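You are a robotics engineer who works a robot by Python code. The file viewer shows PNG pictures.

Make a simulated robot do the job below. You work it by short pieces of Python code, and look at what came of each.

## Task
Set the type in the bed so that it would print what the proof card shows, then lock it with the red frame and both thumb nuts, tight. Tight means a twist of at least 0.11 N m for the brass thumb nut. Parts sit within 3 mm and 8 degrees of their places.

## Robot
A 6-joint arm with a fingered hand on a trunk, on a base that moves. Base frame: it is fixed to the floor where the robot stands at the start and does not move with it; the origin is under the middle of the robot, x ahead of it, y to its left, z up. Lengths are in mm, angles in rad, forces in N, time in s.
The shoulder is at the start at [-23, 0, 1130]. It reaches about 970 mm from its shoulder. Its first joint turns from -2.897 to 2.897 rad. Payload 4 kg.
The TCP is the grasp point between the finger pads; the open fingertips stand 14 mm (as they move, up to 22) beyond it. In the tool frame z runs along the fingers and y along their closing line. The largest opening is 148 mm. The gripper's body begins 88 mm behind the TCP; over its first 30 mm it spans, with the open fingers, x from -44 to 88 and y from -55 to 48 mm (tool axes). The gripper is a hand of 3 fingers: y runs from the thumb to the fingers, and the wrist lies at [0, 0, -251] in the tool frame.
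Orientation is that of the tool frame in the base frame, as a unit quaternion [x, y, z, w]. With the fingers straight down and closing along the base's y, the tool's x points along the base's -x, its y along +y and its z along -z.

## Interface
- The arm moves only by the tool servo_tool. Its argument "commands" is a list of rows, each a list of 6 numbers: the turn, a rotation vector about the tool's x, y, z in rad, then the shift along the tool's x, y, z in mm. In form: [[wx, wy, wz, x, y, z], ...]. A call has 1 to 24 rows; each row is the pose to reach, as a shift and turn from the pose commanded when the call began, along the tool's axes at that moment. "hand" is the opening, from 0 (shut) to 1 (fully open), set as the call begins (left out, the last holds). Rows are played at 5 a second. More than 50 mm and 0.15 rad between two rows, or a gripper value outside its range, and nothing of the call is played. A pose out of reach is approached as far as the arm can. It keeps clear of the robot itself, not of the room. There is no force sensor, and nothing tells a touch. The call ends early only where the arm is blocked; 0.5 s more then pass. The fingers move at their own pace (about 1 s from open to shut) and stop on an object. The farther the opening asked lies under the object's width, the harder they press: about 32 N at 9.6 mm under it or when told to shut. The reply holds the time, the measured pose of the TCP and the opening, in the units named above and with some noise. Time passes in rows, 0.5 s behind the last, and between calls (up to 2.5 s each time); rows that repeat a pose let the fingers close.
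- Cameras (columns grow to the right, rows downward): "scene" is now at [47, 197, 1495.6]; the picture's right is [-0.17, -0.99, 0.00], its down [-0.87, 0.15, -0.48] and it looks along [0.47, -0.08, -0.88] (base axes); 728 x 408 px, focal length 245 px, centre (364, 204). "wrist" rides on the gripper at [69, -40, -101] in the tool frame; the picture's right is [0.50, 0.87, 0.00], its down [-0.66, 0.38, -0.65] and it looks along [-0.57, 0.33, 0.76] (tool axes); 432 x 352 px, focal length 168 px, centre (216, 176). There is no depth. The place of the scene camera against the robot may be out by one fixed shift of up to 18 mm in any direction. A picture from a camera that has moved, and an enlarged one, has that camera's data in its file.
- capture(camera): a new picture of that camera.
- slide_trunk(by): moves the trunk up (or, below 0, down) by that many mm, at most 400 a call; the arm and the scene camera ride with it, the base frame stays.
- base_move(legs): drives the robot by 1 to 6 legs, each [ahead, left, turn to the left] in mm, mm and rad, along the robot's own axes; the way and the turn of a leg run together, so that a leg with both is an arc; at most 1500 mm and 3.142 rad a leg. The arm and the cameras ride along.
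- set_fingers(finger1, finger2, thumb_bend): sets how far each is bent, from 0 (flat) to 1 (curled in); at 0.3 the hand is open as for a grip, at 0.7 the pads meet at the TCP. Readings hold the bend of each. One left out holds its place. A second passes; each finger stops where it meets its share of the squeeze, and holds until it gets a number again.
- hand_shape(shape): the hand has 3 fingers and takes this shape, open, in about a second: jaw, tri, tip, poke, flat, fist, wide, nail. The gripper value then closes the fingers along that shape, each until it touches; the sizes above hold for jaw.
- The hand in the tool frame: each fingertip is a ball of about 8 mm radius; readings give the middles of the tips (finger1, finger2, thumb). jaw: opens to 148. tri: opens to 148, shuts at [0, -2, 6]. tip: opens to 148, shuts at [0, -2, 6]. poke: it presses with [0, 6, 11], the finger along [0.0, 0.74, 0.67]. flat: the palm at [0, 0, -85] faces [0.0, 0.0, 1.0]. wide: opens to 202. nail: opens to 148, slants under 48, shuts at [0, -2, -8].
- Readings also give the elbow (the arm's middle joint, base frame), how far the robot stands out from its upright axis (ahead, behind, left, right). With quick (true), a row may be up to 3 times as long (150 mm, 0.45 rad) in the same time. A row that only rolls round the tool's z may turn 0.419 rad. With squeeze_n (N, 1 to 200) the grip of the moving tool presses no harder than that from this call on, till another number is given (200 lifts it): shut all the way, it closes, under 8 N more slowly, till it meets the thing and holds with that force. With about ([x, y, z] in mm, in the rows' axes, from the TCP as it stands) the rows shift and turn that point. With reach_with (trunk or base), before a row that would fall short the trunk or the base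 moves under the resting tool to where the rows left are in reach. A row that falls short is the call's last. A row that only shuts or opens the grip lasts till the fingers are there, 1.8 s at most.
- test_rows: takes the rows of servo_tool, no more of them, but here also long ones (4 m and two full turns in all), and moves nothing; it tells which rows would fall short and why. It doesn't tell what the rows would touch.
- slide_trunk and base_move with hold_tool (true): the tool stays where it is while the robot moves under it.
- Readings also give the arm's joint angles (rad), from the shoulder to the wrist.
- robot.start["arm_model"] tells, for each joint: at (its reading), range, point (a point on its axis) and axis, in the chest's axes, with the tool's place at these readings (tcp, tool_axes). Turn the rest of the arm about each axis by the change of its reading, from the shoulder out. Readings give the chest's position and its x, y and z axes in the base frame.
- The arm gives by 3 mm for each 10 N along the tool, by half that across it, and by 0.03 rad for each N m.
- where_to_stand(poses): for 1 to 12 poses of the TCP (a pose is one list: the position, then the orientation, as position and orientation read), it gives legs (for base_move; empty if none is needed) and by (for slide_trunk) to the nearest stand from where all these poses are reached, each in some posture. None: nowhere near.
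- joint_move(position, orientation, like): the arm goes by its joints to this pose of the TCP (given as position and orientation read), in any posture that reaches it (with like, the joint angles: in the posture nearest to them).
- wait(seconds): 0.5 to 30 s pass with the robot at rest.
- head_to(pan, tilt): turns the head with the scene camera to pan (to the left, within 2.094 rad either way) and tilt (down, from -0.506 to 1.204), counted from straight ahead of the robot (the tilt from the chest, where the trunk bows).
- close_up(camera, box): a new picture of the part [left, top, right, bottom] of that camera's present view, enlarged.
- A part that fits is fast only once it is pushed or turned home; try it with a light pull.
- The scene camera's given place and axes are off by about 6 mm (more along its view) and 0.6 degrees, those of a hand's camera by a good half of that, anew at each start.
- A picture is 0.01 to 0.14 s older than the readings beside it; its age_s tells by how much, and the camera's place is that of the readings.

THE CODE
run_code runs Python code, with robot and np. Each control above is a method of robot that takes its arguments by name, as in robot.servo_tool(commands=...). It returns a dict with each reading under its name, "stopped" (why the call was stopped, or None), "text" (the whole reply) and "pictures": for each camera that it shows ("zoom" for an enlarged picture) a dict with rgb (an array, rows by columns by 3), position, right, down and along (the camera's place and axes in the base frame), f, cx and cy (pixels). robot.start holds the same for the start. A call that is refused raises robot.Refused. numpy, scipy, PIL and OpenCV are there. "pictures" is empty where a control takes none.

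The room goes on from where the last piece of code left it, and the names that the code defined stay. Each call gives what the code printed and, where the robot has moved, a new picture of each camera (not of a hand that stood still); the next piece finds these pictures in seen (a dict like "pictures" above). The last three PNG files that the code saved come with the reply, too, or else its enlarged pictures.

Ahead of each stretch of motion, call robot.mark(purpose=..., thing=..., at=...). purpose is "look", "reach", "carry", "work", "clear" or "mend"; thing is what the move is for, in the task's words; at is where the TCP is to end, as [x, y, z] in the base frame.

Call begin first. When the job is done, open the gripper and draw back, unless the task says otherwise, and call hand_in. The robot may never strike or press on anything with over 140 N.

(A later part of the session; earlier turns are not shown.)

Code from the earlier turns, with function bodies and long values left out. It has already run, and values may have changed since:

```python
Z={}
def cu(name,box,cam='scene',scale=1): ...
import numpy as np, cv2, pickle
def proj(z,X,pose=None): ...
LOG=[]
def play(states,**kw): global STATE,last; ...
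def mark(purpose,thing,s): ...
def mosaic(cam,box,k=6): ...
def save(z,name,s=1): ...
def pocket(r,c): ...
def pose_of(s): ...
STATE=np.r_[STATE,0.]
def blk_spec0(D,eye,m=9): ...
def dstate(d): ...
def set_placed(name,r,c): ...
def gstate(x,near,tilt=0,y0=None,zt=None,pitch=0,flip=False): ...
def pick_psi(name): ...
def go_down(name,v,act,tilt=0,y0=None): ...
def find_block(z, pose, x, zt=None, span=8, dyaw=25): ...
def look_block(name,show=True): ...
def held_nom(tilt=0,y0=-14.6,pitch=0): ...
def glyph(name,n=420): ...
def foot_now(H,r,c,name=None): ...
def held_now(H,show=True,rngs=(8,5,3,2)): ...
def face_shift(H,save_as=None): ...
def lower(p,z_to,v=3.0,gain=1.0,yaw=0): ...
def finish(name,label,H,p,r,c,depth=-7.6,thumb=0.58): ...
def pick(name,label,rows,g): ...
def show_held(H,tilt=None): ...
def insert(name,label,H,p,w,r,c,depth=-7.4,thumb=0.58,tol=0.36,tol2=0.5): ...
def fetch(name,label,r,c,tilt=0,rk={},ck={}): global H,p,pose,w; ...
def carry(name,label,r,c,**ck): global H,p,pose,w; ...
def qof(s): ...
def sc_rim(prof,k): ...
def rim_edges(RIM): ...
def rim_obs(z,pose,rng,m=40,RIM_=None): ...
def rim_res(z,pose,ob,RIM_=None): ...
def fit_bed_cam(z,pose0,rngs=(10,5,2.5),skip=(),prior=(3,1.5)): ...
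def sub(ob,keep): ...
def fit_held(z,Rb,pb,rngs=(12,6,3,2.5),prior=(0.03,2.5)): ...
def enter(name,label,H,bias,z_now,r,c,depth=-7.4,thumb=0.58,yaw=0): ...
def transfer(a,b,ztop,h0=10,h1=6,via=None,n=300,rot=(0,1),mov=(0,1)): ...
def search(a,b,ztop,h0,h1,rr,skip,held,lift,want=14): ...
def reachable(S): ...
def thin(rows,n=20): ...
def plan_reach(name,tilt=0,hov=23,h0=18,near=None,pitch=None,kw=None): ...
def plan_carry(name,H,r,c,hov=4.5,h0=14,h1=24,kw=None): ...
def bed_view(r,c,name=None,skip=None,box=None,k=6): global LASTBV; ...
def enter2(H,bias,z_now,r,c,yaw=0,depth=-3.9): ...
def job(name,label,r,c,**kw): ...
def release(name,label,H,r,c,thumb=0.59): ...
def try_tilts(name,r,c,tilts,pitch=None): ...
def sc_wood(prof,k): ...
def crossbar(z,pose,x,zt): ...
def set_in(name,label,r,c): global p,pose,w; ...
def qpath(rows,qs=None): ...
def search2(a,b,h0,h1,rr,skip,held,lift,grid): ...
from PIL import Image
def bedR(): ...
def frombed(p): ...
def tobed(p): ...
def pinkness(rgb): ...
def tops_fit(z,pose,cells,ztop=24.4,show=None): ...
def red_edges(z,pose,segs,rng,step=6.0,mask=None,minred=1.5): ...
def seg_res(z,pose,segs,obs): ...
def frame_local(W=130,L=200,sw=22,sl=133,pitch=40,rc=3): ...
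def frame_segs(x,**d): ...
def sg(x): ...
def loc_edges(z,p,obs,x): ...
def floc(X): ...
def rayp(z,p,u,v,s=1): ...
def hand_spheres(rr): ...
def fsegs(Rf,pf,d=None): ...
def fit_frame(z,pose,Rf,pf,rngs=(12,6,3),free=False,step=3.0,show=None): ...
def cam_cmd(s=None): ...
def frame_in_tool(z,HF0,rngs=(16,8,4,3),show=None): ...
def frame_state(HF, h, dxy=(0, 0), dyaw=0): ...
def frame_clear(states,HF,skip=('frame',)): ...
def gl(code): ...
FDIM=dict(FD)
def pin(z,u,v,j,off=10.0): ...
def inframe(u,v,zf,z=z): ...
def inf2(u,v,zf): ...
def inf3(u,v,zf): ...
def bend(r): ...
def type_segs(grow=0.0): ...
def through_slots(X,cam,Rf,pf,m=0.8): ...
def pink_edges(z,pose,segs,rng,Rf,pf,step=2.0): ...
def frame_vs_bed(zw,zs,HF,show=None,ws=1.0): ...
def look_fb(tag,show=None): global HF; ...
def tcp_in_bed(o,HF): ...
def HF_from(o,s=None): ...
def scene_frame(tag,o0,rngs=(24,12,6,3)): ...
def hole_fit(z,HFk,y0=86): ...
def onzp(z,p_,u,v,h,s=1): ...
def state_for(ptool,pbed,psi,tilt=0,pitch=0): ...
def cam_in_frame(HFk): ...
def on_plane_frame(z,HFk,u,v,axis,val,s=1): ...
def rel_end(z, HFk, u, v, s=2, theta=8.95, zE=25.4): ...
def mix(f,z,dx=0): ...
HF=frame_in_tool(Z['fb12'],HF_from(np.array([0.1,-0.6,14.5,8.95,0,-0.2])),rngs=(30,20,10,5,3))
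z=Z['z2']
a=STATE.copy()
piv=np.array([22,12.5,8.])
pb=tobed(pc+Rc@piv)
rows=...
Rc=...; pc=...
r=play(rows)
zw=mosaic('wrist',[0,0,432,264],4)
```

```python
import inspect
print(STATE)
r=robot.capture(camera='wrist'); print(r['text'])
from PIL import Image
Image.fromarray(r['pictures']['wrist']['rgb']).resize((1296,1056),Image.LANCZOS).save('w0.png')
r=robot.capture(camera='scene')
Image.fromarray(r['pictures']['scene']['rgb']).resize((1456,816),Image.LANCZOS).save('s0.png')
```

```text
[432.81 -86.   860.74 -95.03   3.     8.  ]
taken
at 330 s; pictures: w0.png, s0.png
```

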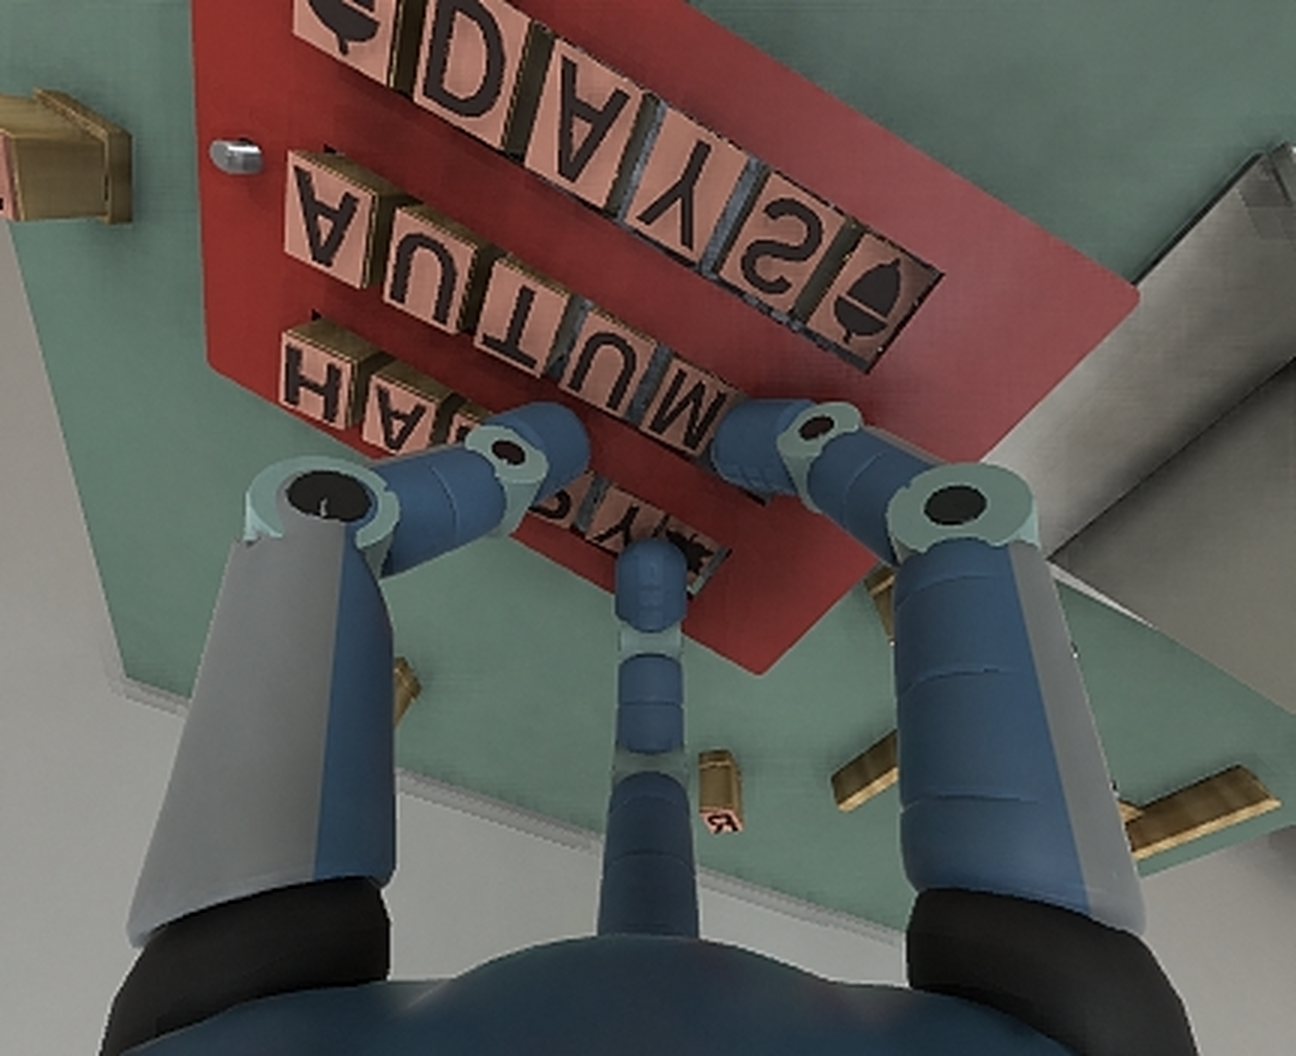

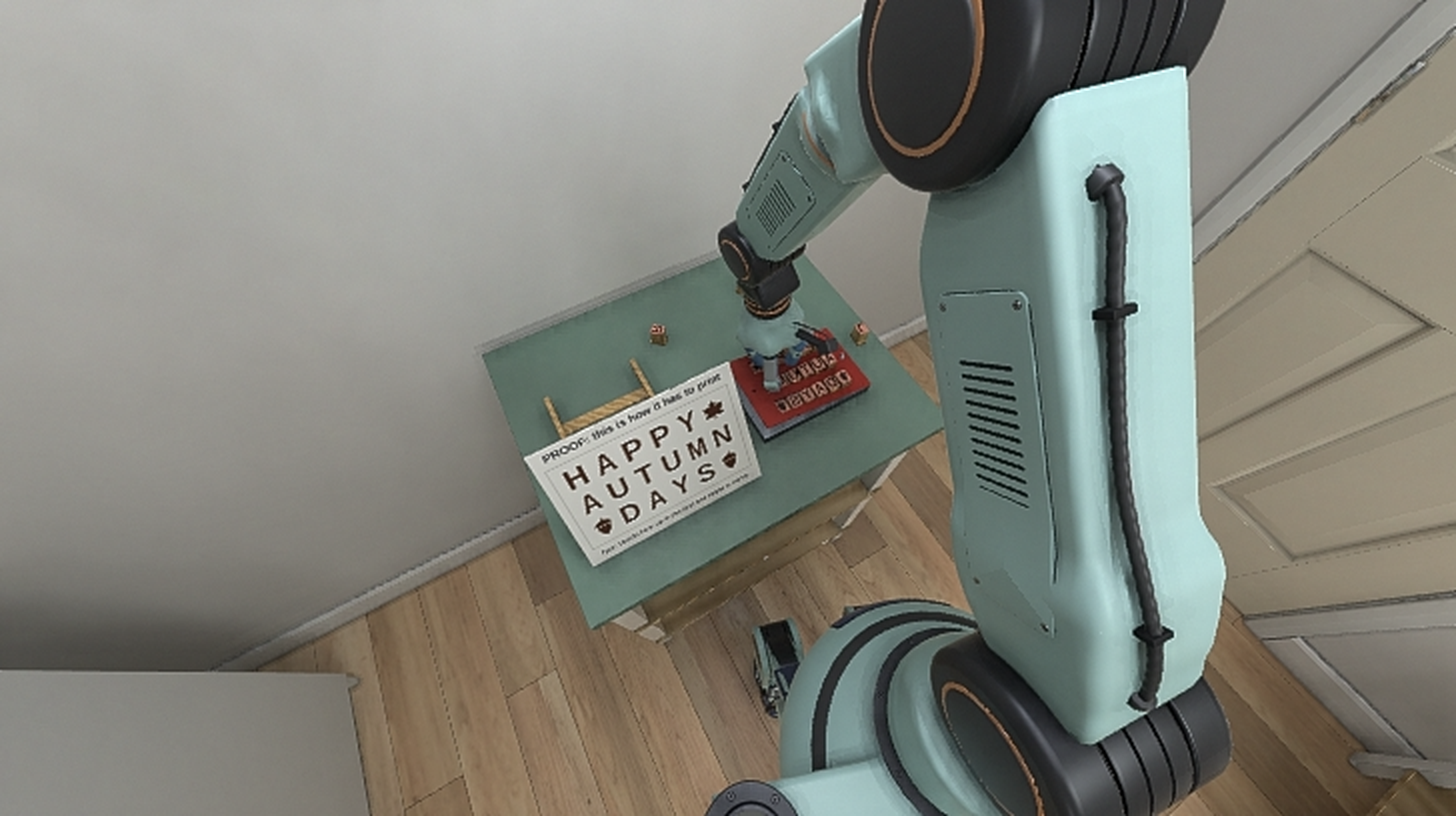

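```python
z1=cu('za',[256,70,328,129],'wrist',2.5)
z2=cu('zb',[196,155,268,214],'wrist',2.5)
z3=cu('zc',[215,120,287,179],'wrist',2.5)
print(last['text'])
for s,l in LOG[-6:]: print(np.round(s,2), l.get('position'), l.get('fingertips') if 'fingertips' in l else '')
print(LOG[-1][1].keys())
```

```text
za 5.97 times; it has an f, cx and cy of its own 1002.8 -237.4 632.4
zb 5.97 times; it has an f, cx and cy of its own 1002.8 120.5 125.3
zc 5.97 times; it has an f, cx and cy of its own 1002.8 7.2 334.1
clock: 330.4
position: [437.5, 63.1, 864.1]
orientation: [-0.124, 0.99, -0.071, -0.016]
finger_gap: 35.3
shape: wide
bend: [0.6, 0.61, 0.6]
fingertips: [[21.5, 13.3, 5.7], [-21.1, 13.1, 6.0], [0.0, -25.2, 5.7]]
joint angles: [-0.211, 0.572, 0.0, 1.925, -0.3, 0.583, -1.353]
elbow: [243.8, 50.5, 1394.1]
joints allow a turn about the tool's z of: [4.363, -1.571]
trunk travel left (down, up): [-279.0, 37.0]
robot x, y, heading: [1.8, -1.2, -0.0]
stands out: [499.0, 275.0, 344.0, 260.0]
chest position: [-52.8, 1.1, 1134.8]
chest axes: [[0.9919, 0.0, -0.1271], [0.0, 1.0, 0.0], [0.1271, 0.0, 0.9919]]
head pan, tilt: [-0.171, 1.075]
[432.88 -76.14 870.59 -90.53   0.     8.  ] [433.6, 72.8, 871.1] [[19.7, 11.0, 5.8], [-18.6, 11.3, 5.7], [-0.5, -23.5, 6.1]]
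[433.84 -81.14 859.79 -90.53   0.     8.  ] [435.5, 70.8, 863.4] [[18.9, 12.0, 4.6], [-18.7, 12.1, 6.7], [-0.5, -23.5, 6.1]]
[452.38 -76.82 862.99 -90.53   0.     8.  ] [451.6, 79.3, 866.0] [[20.1, 9.8, 5.3], [-18.9, 10.6, 6.0], [-0.5, -23.5, 6.1]]
[486.88 -11.78 855.64 -90.53   0.     0.  ] [461.7, 151.9, 856.1] [[19.2, 11.2, 6.4], [-20.2, 12.8, 5.4], [-0.5, -23.5, 6.1]]
[433.41 -84.13 861.69 -90.53   0.     8.  ] [436.0, 65.2, 863.1] [[21.9, 12.1, 5.1], [-21.3, 13.2, 6.3], [0.0, -25.2, 5.7]]
[432.81 -86.   860.74 -95.03   3.     8.  ] [437.5, 63.1, 864.1] [[21.5, 13.3, 5.7], [-21.1, 13.1, 6.0], [0.0, -25.2, 5.7]]
dict_keys(['stopped', 'text', 'clock', 'position', 'orientation', 'finger_gap', 'shape', 'bend', 'fingertips', 'joint angles', 'elbow', "joints allow a turn about the tool's z of", 'trunk travel left (down, up)', 'robot x, y, heading', 'stands out', 'chest position', 'chest axes', 'head pan, tilt'])
at 330 s; pictures: za.png, zb.png, zc.png
```

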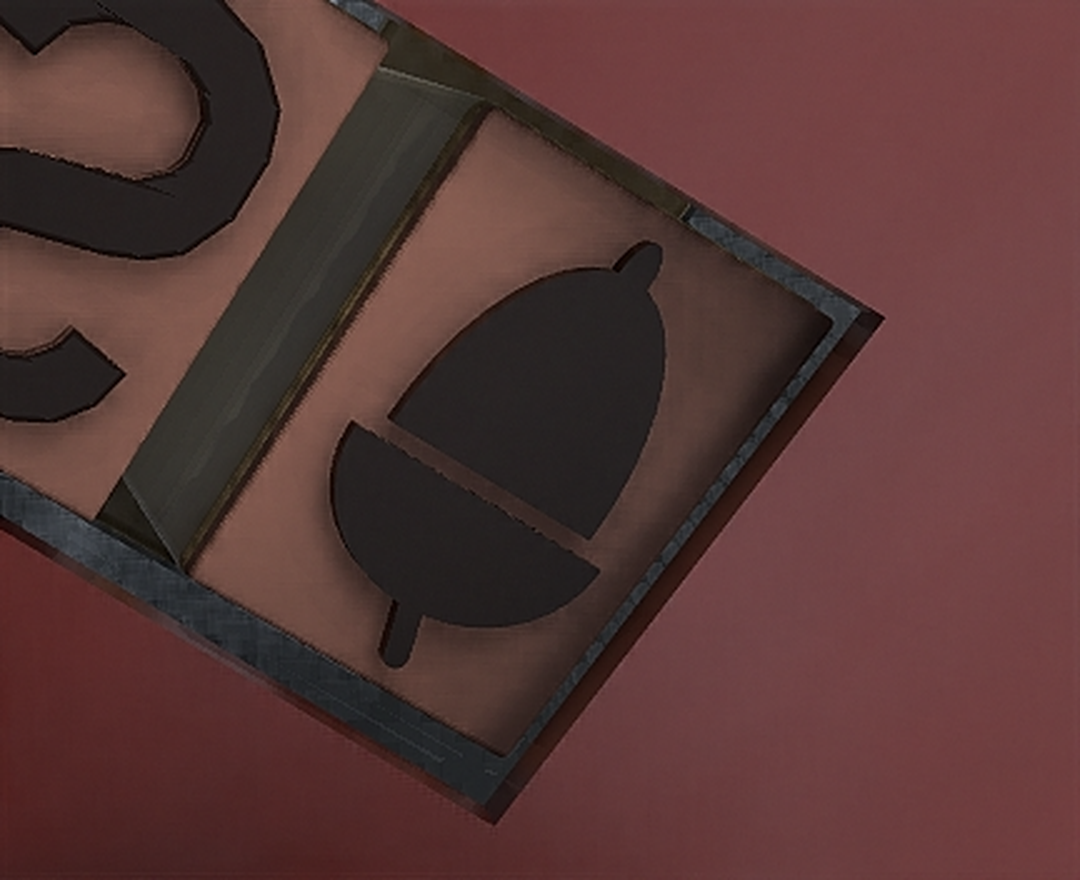

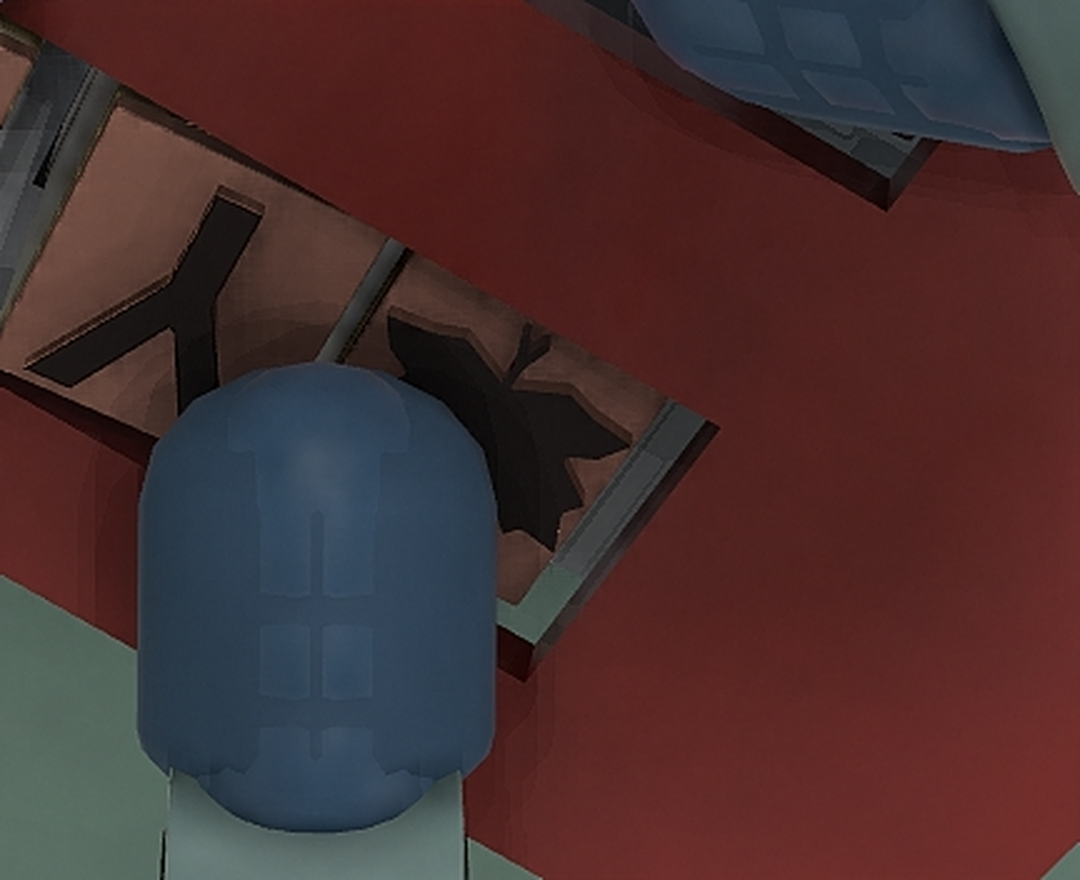

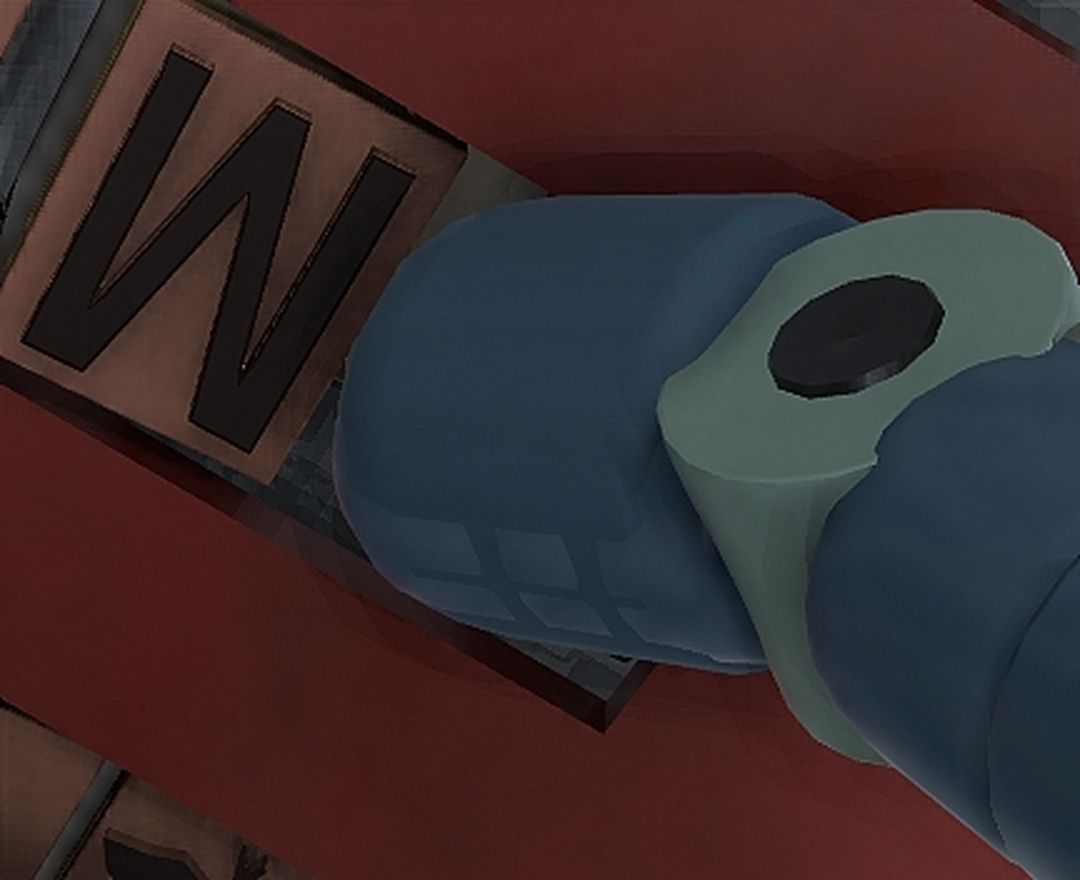

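```python
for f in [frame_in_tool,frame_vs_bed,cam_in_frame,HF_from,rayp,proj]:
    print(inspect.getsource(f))
zw=mosaic('wrist',[0,0,432,264],4); Z['fb14']=zw
print(HF[1], FDIM)
```

```text
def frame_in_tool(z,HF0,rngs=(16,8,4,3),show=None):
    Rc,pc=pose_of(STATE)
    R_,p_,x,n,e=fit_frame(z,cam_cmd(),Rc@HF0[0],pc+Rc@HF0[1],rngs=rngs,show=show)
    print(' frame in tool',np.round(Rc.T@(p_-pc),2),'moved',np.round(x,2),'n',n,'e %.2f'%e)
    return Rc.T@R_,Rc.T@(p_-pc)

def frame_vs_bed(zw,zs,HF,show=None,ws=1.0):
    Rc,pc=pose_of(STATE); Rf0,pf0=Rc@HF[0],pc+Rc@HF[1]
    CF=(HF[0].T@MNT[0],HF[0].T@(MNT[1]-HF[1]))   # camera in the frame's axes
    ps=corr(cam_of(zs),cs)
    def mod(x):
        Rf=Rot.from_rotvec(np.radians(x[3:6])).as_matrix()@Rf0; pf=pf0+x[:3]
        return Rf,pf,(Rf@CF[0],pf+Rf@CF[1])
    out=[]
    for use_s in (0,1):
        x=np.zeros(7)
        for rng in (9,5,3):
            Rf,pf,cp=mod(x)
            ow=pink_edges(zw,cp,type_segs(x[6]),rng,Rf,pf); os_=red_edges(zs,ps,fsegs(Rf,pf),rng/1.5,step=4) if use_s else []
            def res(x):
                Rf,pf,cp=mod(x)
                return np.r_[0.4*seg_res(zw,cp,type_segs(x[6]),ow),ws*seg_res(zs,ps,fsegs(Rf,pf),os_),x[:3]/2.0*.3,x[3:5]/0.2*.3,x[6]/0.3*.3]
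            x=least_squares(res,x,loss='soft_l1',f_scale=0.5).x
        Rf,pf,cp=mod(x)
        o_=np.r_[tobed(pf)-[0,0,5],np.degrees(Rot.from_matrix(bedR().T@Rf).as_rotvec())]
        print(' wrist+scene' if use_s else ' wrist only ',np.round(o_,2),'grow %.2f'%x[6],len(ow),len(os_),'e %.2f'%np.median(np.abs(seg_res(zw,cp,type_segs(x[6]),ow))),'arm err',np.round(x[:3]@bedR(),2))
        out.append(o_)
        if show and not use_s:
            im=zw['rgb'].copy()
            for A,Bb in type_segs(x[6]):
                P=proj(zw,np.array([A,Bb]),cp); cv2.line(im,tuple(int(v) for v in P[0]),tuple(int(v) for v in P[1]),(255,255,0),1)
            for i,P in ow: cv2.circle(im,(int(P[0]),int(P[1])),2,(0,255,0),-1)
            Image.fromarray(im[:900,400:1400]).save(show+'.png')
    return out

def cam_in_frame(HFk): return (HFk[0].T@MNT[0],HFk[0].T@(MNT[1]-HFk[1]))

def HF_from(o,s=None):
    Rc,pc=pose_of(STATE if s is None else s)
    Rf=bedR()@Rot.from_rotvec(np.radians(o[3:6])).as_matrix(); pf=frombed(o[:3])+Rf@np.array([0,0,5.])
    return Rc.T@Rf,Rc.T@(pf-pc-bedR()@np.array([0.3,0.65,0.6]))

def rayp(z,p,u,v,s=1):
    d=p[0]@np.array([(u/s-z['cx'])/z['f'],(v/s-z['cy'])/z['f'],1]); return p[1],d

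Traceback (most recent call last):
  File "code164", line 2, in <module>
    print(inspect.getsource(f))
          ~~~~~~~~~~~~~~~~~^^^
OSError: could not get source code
at 330 s; pictures: none, as the robot has not moved
```

```python
zw=mosaic('wrist',[0,0,432,264],4); Z['fb14']=zw
print(HF[1], FDIM)
HF=frame_in_tool(zw,HF,rngs=(40,20,8,3))
HF=frame_in_tool(zw,HF,rngs=(8,4,3),show='fit')
zs=cu('fb14s',[362,158,442,226],'scene',2)
o=frame_vs_bed(zw,zs,HF)
print('acorn',[rel_end(Z['za'],HF,u,v,2.5) for u,v in [(832,318),(668,537),(503,757)]])
print('leaf',[rel_end(Z['zb'],HF,u,v,2.5) for u,v in [(668,402),(517,604)]])
# check of slot-end bottom edge as seen
def inframe(z,u,v,zz,s=2.5):
    o_,d=rayp(z,cam_in_frame(HF),u,v,s); return np.round(o_+d*(zz-o_[2])/d[2],2)
print('slot bottom edge',inframe(Z['za'],861,310,-4),inframe(Z['za'],485,806,-4),'top',inframe(Z['za'],884,318,0),inframe(Z['za'],495,824,0))
print(cam_in_frame(HF)[1])
```

```text
[ 19.08 -35.7   28.98] {'W': 130.0, 'L': 200.0, 'sw': 23.15, 'sl': 133.5, 'pitch': 40.0}
 frame in tool [ 14.74 -34.73  30.36] moved [ 3.94  1.78 -1.73  0.79 -2.65  4.77] n 267 e 0.09
 frame in tool [ 14.74 -34.73  30.36] moved [-0.  0.  0. -0. -0.  0.] n 267 e 0.09
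fb14s 6.00 times; it has an f, cx and cy of its own 1472.5 136.0 276.0
 wrist only  [ 0.52 -1.57 14.24  8.83  0.19 -0.26] grow -0.17 339 0 e 0.55 arm err [-0.02  0.76  2.57]
 wrist+scene [ 0.5  -1.59 14.21  8.88 -0.01 -0.28] grow -0.17 338 243 e 0.65 arm err [-0.04  0.74  2.53]
acorn [array([-50.92,  -0.38,  -1.  ]), array([-41.23,  -0.31,  -1.  ]), array([-30.46,  -0.25,  -1.  ])]
leaf [array([31.46, -2.16, -1.  ]), array([49.99, -2.17, -1.  ])]
slot bottom edge [-51.61  66.76  -4.  ] [-28.43  66.84  -4.  ] top [-51.55  66.73   0.  ] [-28.52  66.73  -0.  ]
[-44.4   35.79 122.87]
at 330 s; pictures: fit.png, fb14s.png
```

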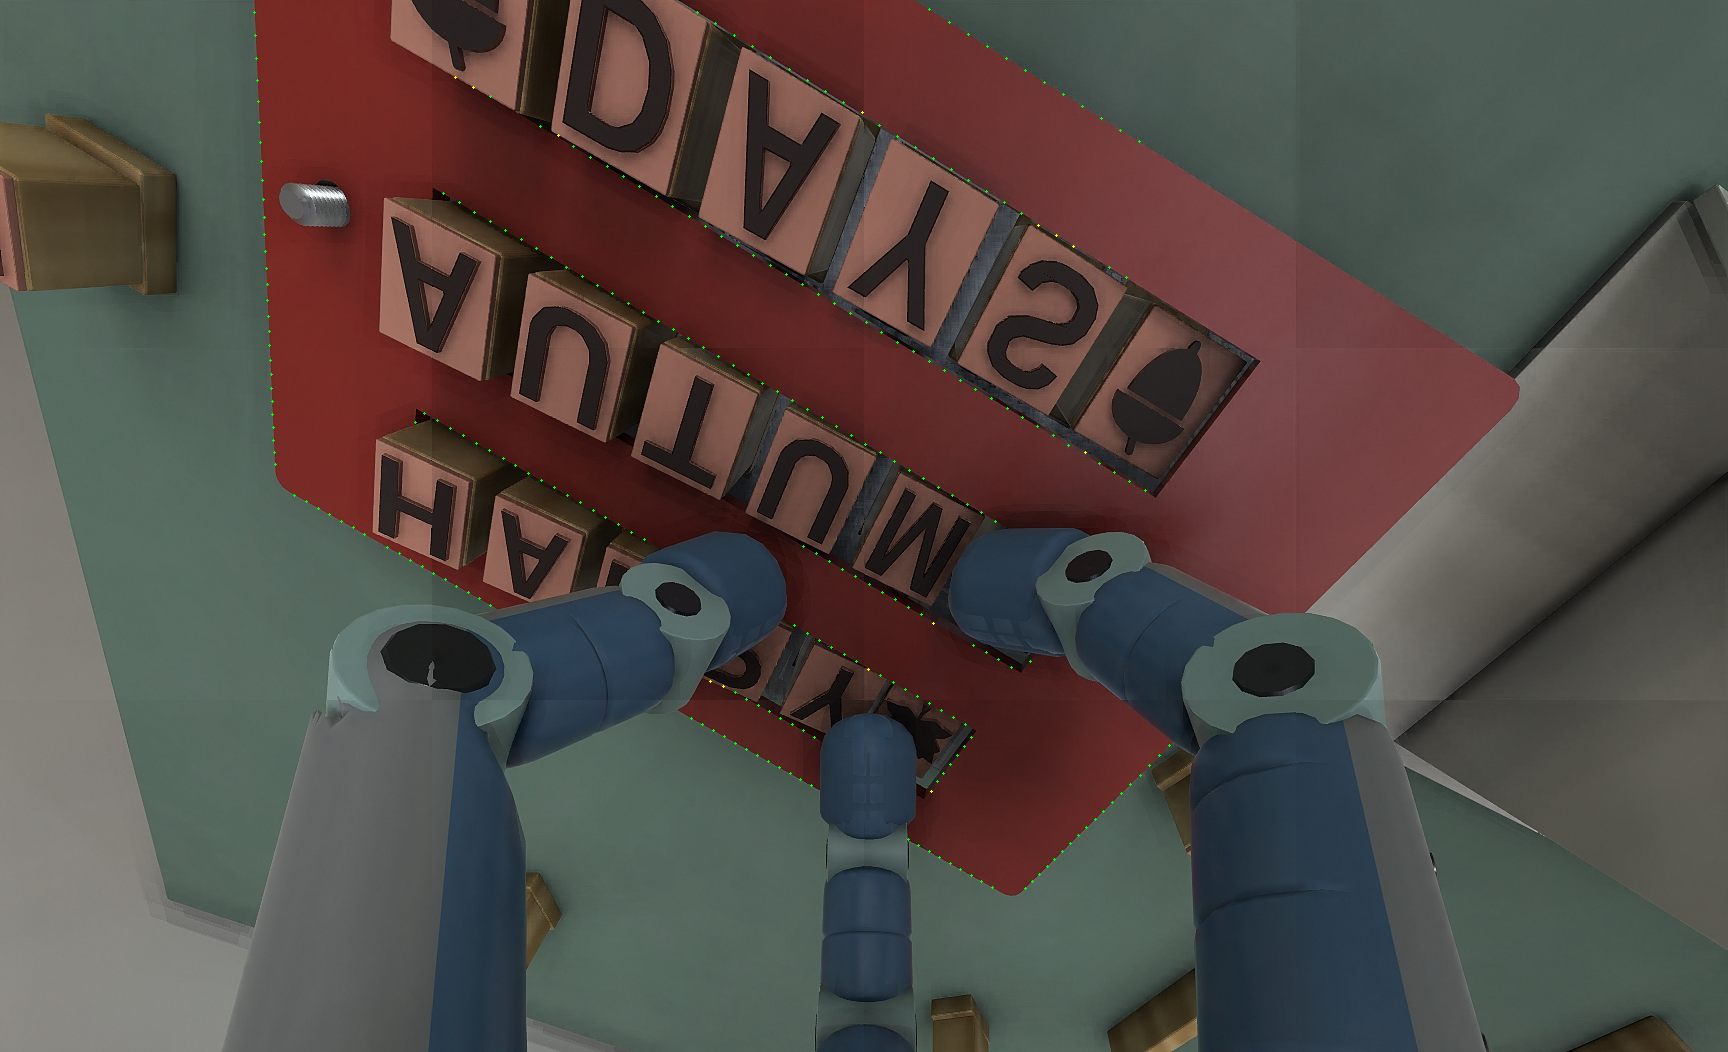

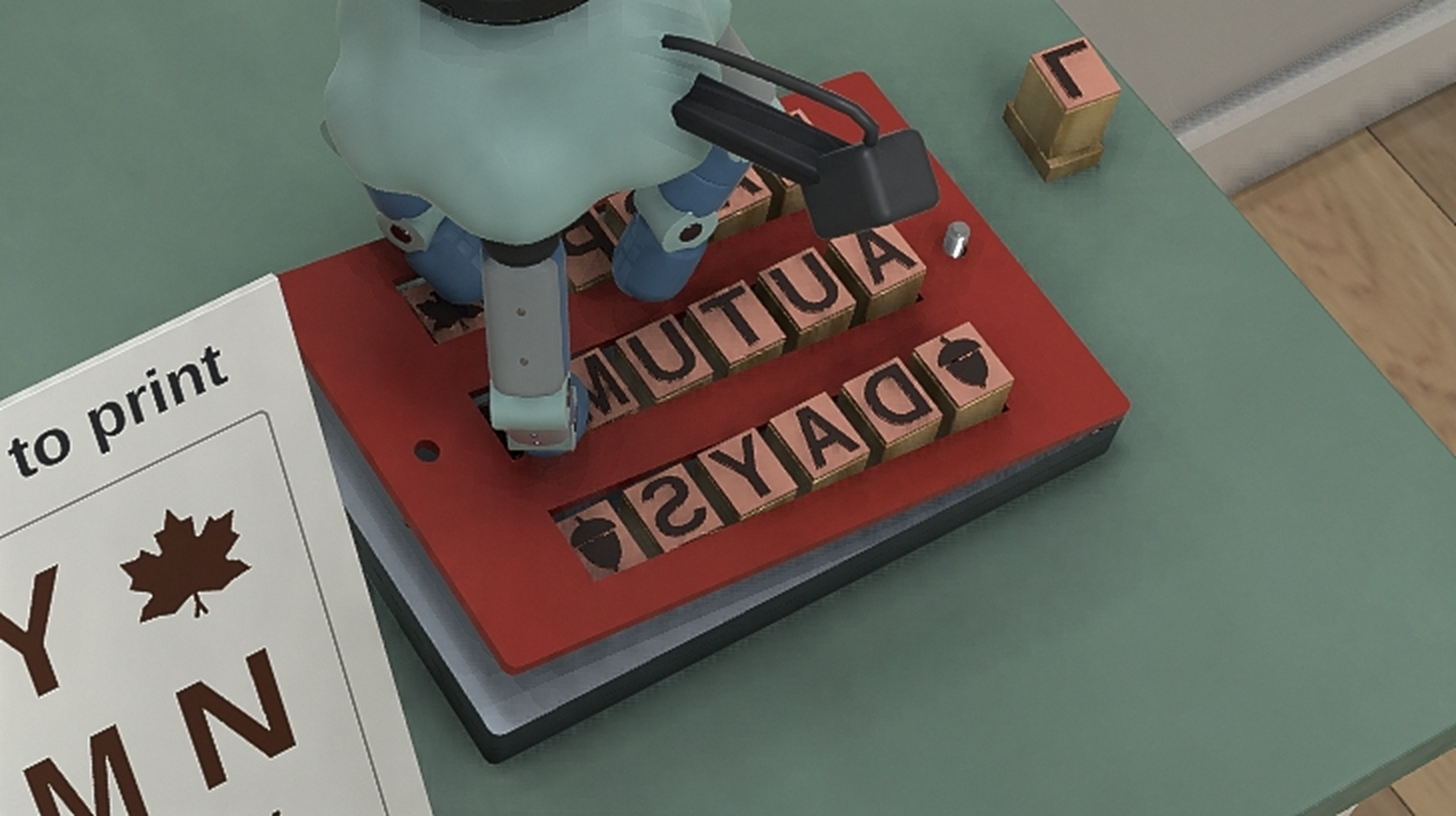

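```python
def tips_bed(s,err=(0,0,0),T=None):
    Rc,pc=pose_of(s)
    T=np.array([[21.5,13.0,5.8],[-21.3,13.0,5.8],[0,-25.2,5.7]]) if T is None else np.array(T)
    return np.array([tobed(pc+Rc@t)+np.array(err) for t in T])
print(np.round(tips_bed(STATE,(-0.04,0.74,2.53)),1))
mid=np.array([0,13.0,5.8])
Rc,pc=pose_of(STATE); m0=tobed(pc+Rc@mid); print(m0)
for psi,pitch in [(-95,-4),(-93,-8),(-92,-10),(-92,-12)]:
    d=np.radians(8-pitch)*9.5
    s=state_for(mid,m0+[0,-d,-0.5],psi,3,pitch)
    t=tips_bed(s,(-0.04,0.74,2.53))
    print(psi,pitch,np.round(s,1),np.round(t,1).tolist(),'thumb gap',round(t[2,2]-11.5-(19.2+t[2,1]*0.156),1))
print([np.round(tobed(pocket(r,c)),1) for r,c in [(1,5),(2,5),(1,3),(1,2)]])
```

```text
[[-1.  49.4 37.2]
 [41.6 45.7 35. ]
 [17.5  9.9 41.5]]
[20.47 46.83 33.55]
-95 -4 [432.7 -89.3 857.6 -95.    3.   -4. ] [[-1.0, 47.2, 36.7], [41.6, 44.0, 34.5], [17.5, 7.6, 33.0]] thumb gap 1.1
-93 -8 [433.1 -90.3 856.6 -93.    3.   -8. ] [[-1.0, 45.7, 36.7], [41.7, 44.2, 34.5], [18.8, 7.1, 30.4]] thumb gap -1.4
-92 -10 [433.4 -90.8 856.1 -92.    3.  -10. ] [[-1.0, 44.9, 36.7], [41.7, 44.2, 34.5], [19.5, 7.0, 29.0]] thumb gap -2.7
-92 -12 [433.4 -91.2 855.7 -92.    3.  -12. ] [[-1.0, 44.6, 36.7], [41.7, 43.9, 34.5], [19.5, 6.9, 27.7]] thumb gap -4.0
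[array([ 0. , 56.5,  0. ]), array([40. , 56.5,  0. ]), array([-0. , 11.3,  0. ]), array([  0. , -11.3,   0. ])]
at 330 s; pictures: none, as the robot has not moved
```

```python
path=[]
for f in np.linspace(0,1,30):
    pitch=8-17*f; psi=-95.03+2.7*f
    path.append(state_for(mid,m0+[0,-np.radians(8-pitch)*9.0,-0.5*f],psi,3,pitch))
path=np.array(path)
S=[path[i] for i in (6,14,21,25,27,29)]
print(np.round(S,1))
mark('work','red frame',S[-1])
r=play(S)
print(r['text'])
zs=cu('fb15s',[362,158,442,226],'scene',2)
zw=mosaic('wrist',[0,0,432,264],4); Z['fb15']=zw; save(zw,'fb15')
```

```text
[[432.9 -87.  859.9 -94.5   3.    4.5]
 [433.  -88.3 858.7 -93.7   3.   -0.2]
 [433.1 -89.3 857.6 -93.1   3.   -4.3]
 [433.2 -89.8 857.  -92.7   3.   -6.7]
 [433.2 -90.1 856.7 -92.5   3.   -7.8]
 [433.3 -90.4 856.4 -92.3   3.   -9. ]]
clock: 332.0
position: [438.7, 59.8, 860.4]
orientation: [-0.151, 0.985, 0.076, -0.037]
finger_gap: 35.5
shape: wide
bend: [0.6, 0.61, 0.6]
fingertips: [[21.5, 13.3, 5.7], [-20.6, 13.3, 5.5], [0.0, -25.2, 5.7]]
joint angles: [-0.049, 0.6, 0.0, 1.878, 0.234, 0.639, -2.021]
elbow: [255.9, 12.4, 1387.1]
joints allow a turn about the tool's z of: [4.887, -0.873]
trunk travel left (down, up): [-279.0, 37.0]
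robot x, y, heading: [1.8, -1.2, -0.0]
stands out: [515.0, 275.0, 343.0, 260.0]
chest position: [-53.0, 0.9, 1134.7]
chest axes: [[0.9919, 0.0, -0.1269], [0.0, 1.0, 0.0002], [0.1269, -0.0002, 0.9919]]
head pan, tilt: [-0.171, 1.075]
fb15s 6.00 times; it has an f, cx and cy of its own 1472.5 136.0 276.0
at 332 s; pictures: scene, wrist, fb15s.png, fb15.png
```

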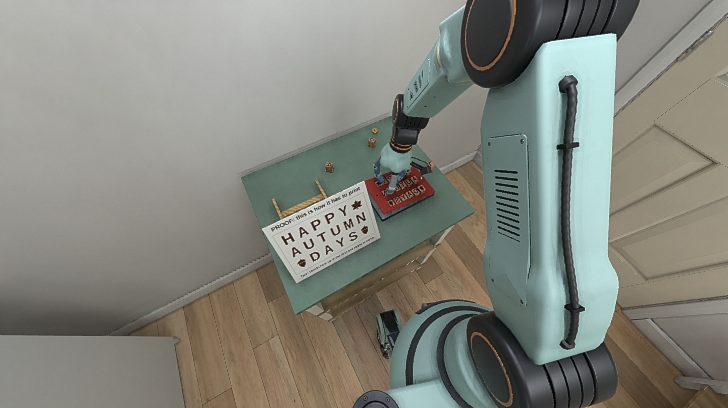

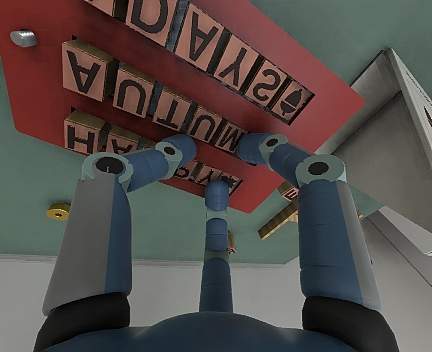

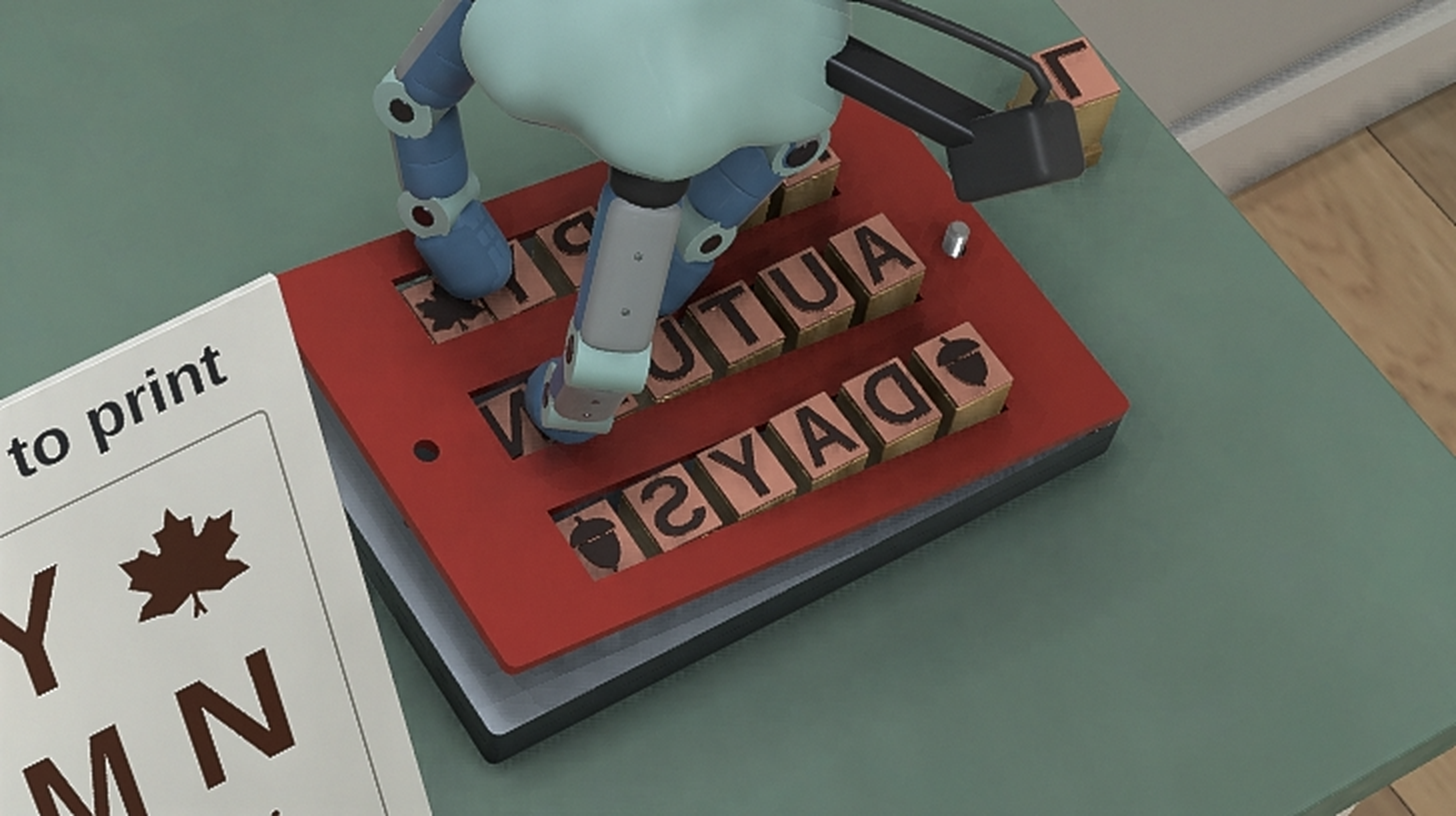

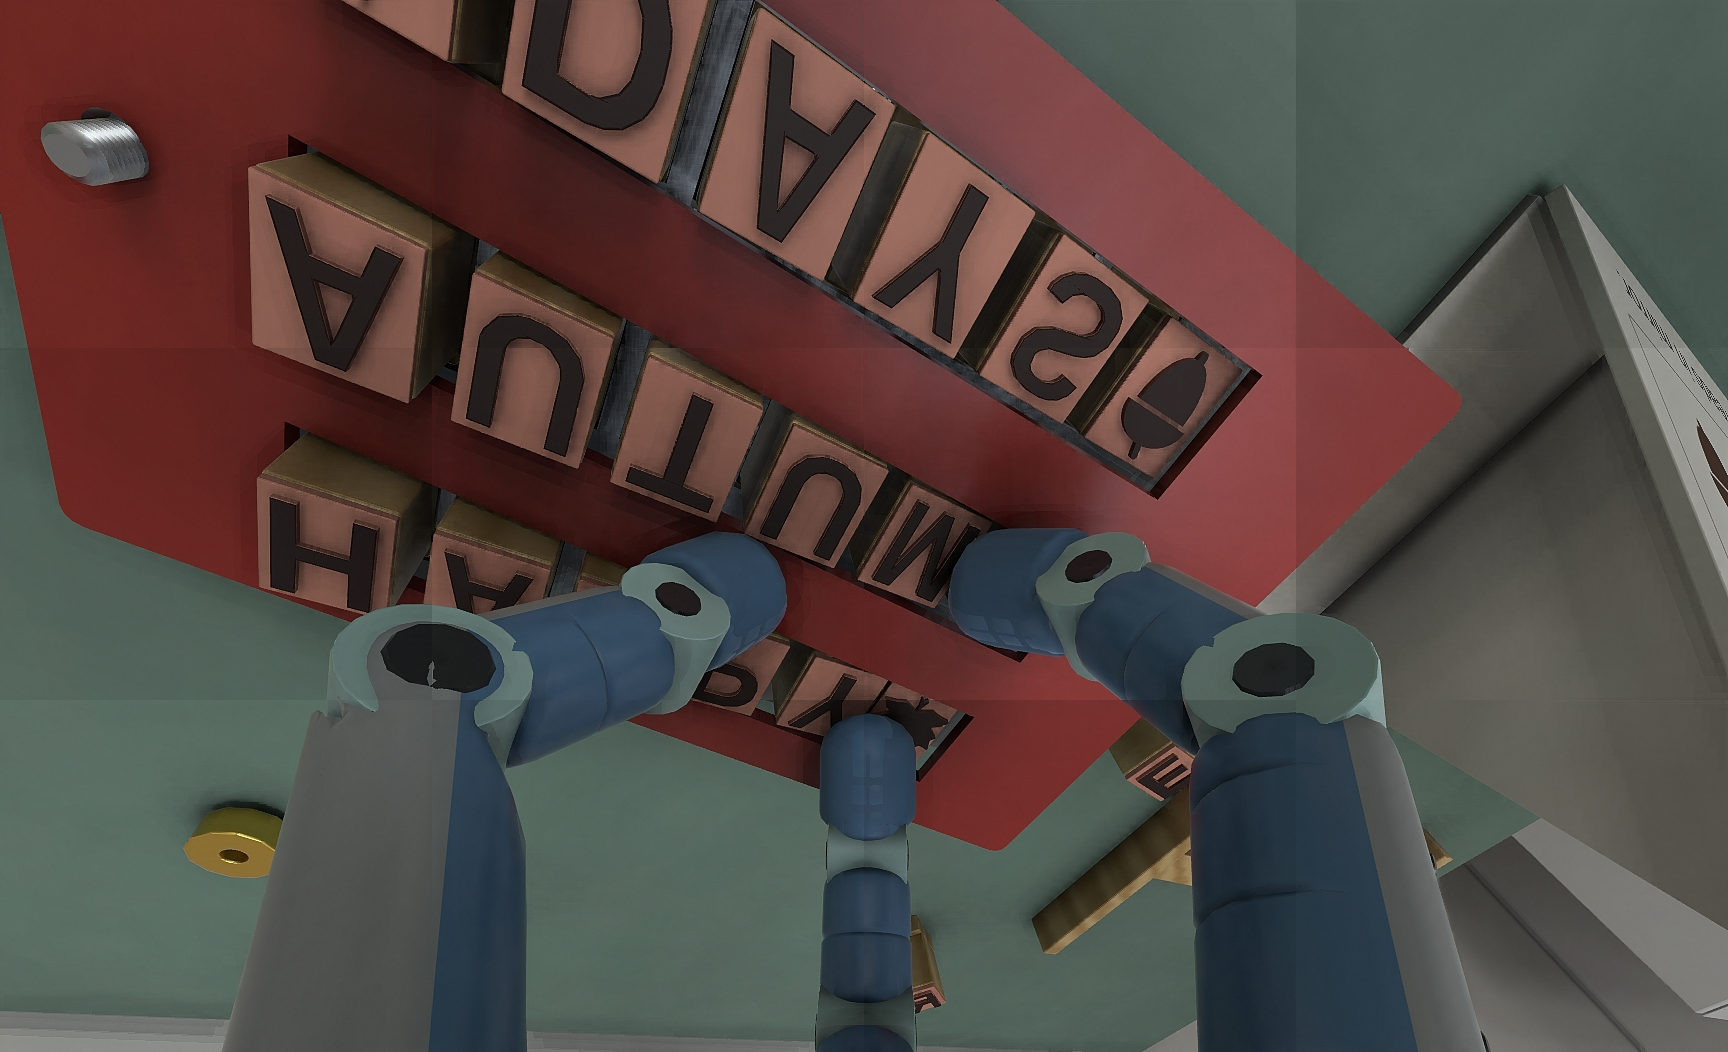

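```python
ocur=np.array([0.5,-1.58,14.2,8.87,0,-0.27])
HF=HF_from(ocur-[0,0,2.5,0,0,0])
HF=frame_in_tool(zw,HF,rngs=(40,20,8,3))
HF=frame_in_tool(zw,HF,rngs=(8,4,3))
o=frame_vs_bed(zw,zs,HF)
for t in r['fingertips']: print(np.round(HF[0].T@(np.array(t)-HF[1]),2))
z1=cu('za',[260,75,332,134],'wrist',2.5)
z2=cu('zb',[196,155,268,214],'wrist',2.5)
z3=cu('zc',[145,115,217,174],'wrist',2.5)
```

```text
frame in tool [ 17.7  -35.18  16.61] moved [ 0.    1.82 -0.27 -0.32  0.05 -0.01] n 199 e 0.08
 frame in tool [ 17.7  -35.18  16.61] moved [-0.  0.  0. -0. -0. -0.] n 198 e 0.07
 wrist only  [ 0.52 -1.55 14.47  8.73 -0.04 -0.18] grow -0.17 302 0 e 0.42 arm err [-0.27 -0.26  3.69]
 wrist+scene [ 0.5  -1.54 14.3   8.94 -0.1  -0.21] grow -0.16 300 263 e 0.61 arm err [-0.29 -0.26  3.53]
[-2.06 48.46 11.42]
[39.99 47.4   9.71]
[18.42  9.43 10.16]
za 5.97 times; it has an f, cx and cy of its own 1002.8 -261.3 602.6
zb 5.97 times; it has an f, cx and cy of its own 1002.8 120.5 125.3
zc 5.97 times; it has an f, cx and cy of its own 1002.8 424.8 363.9
at 332 s; pictures: za.png, zb.png, zc.png
```

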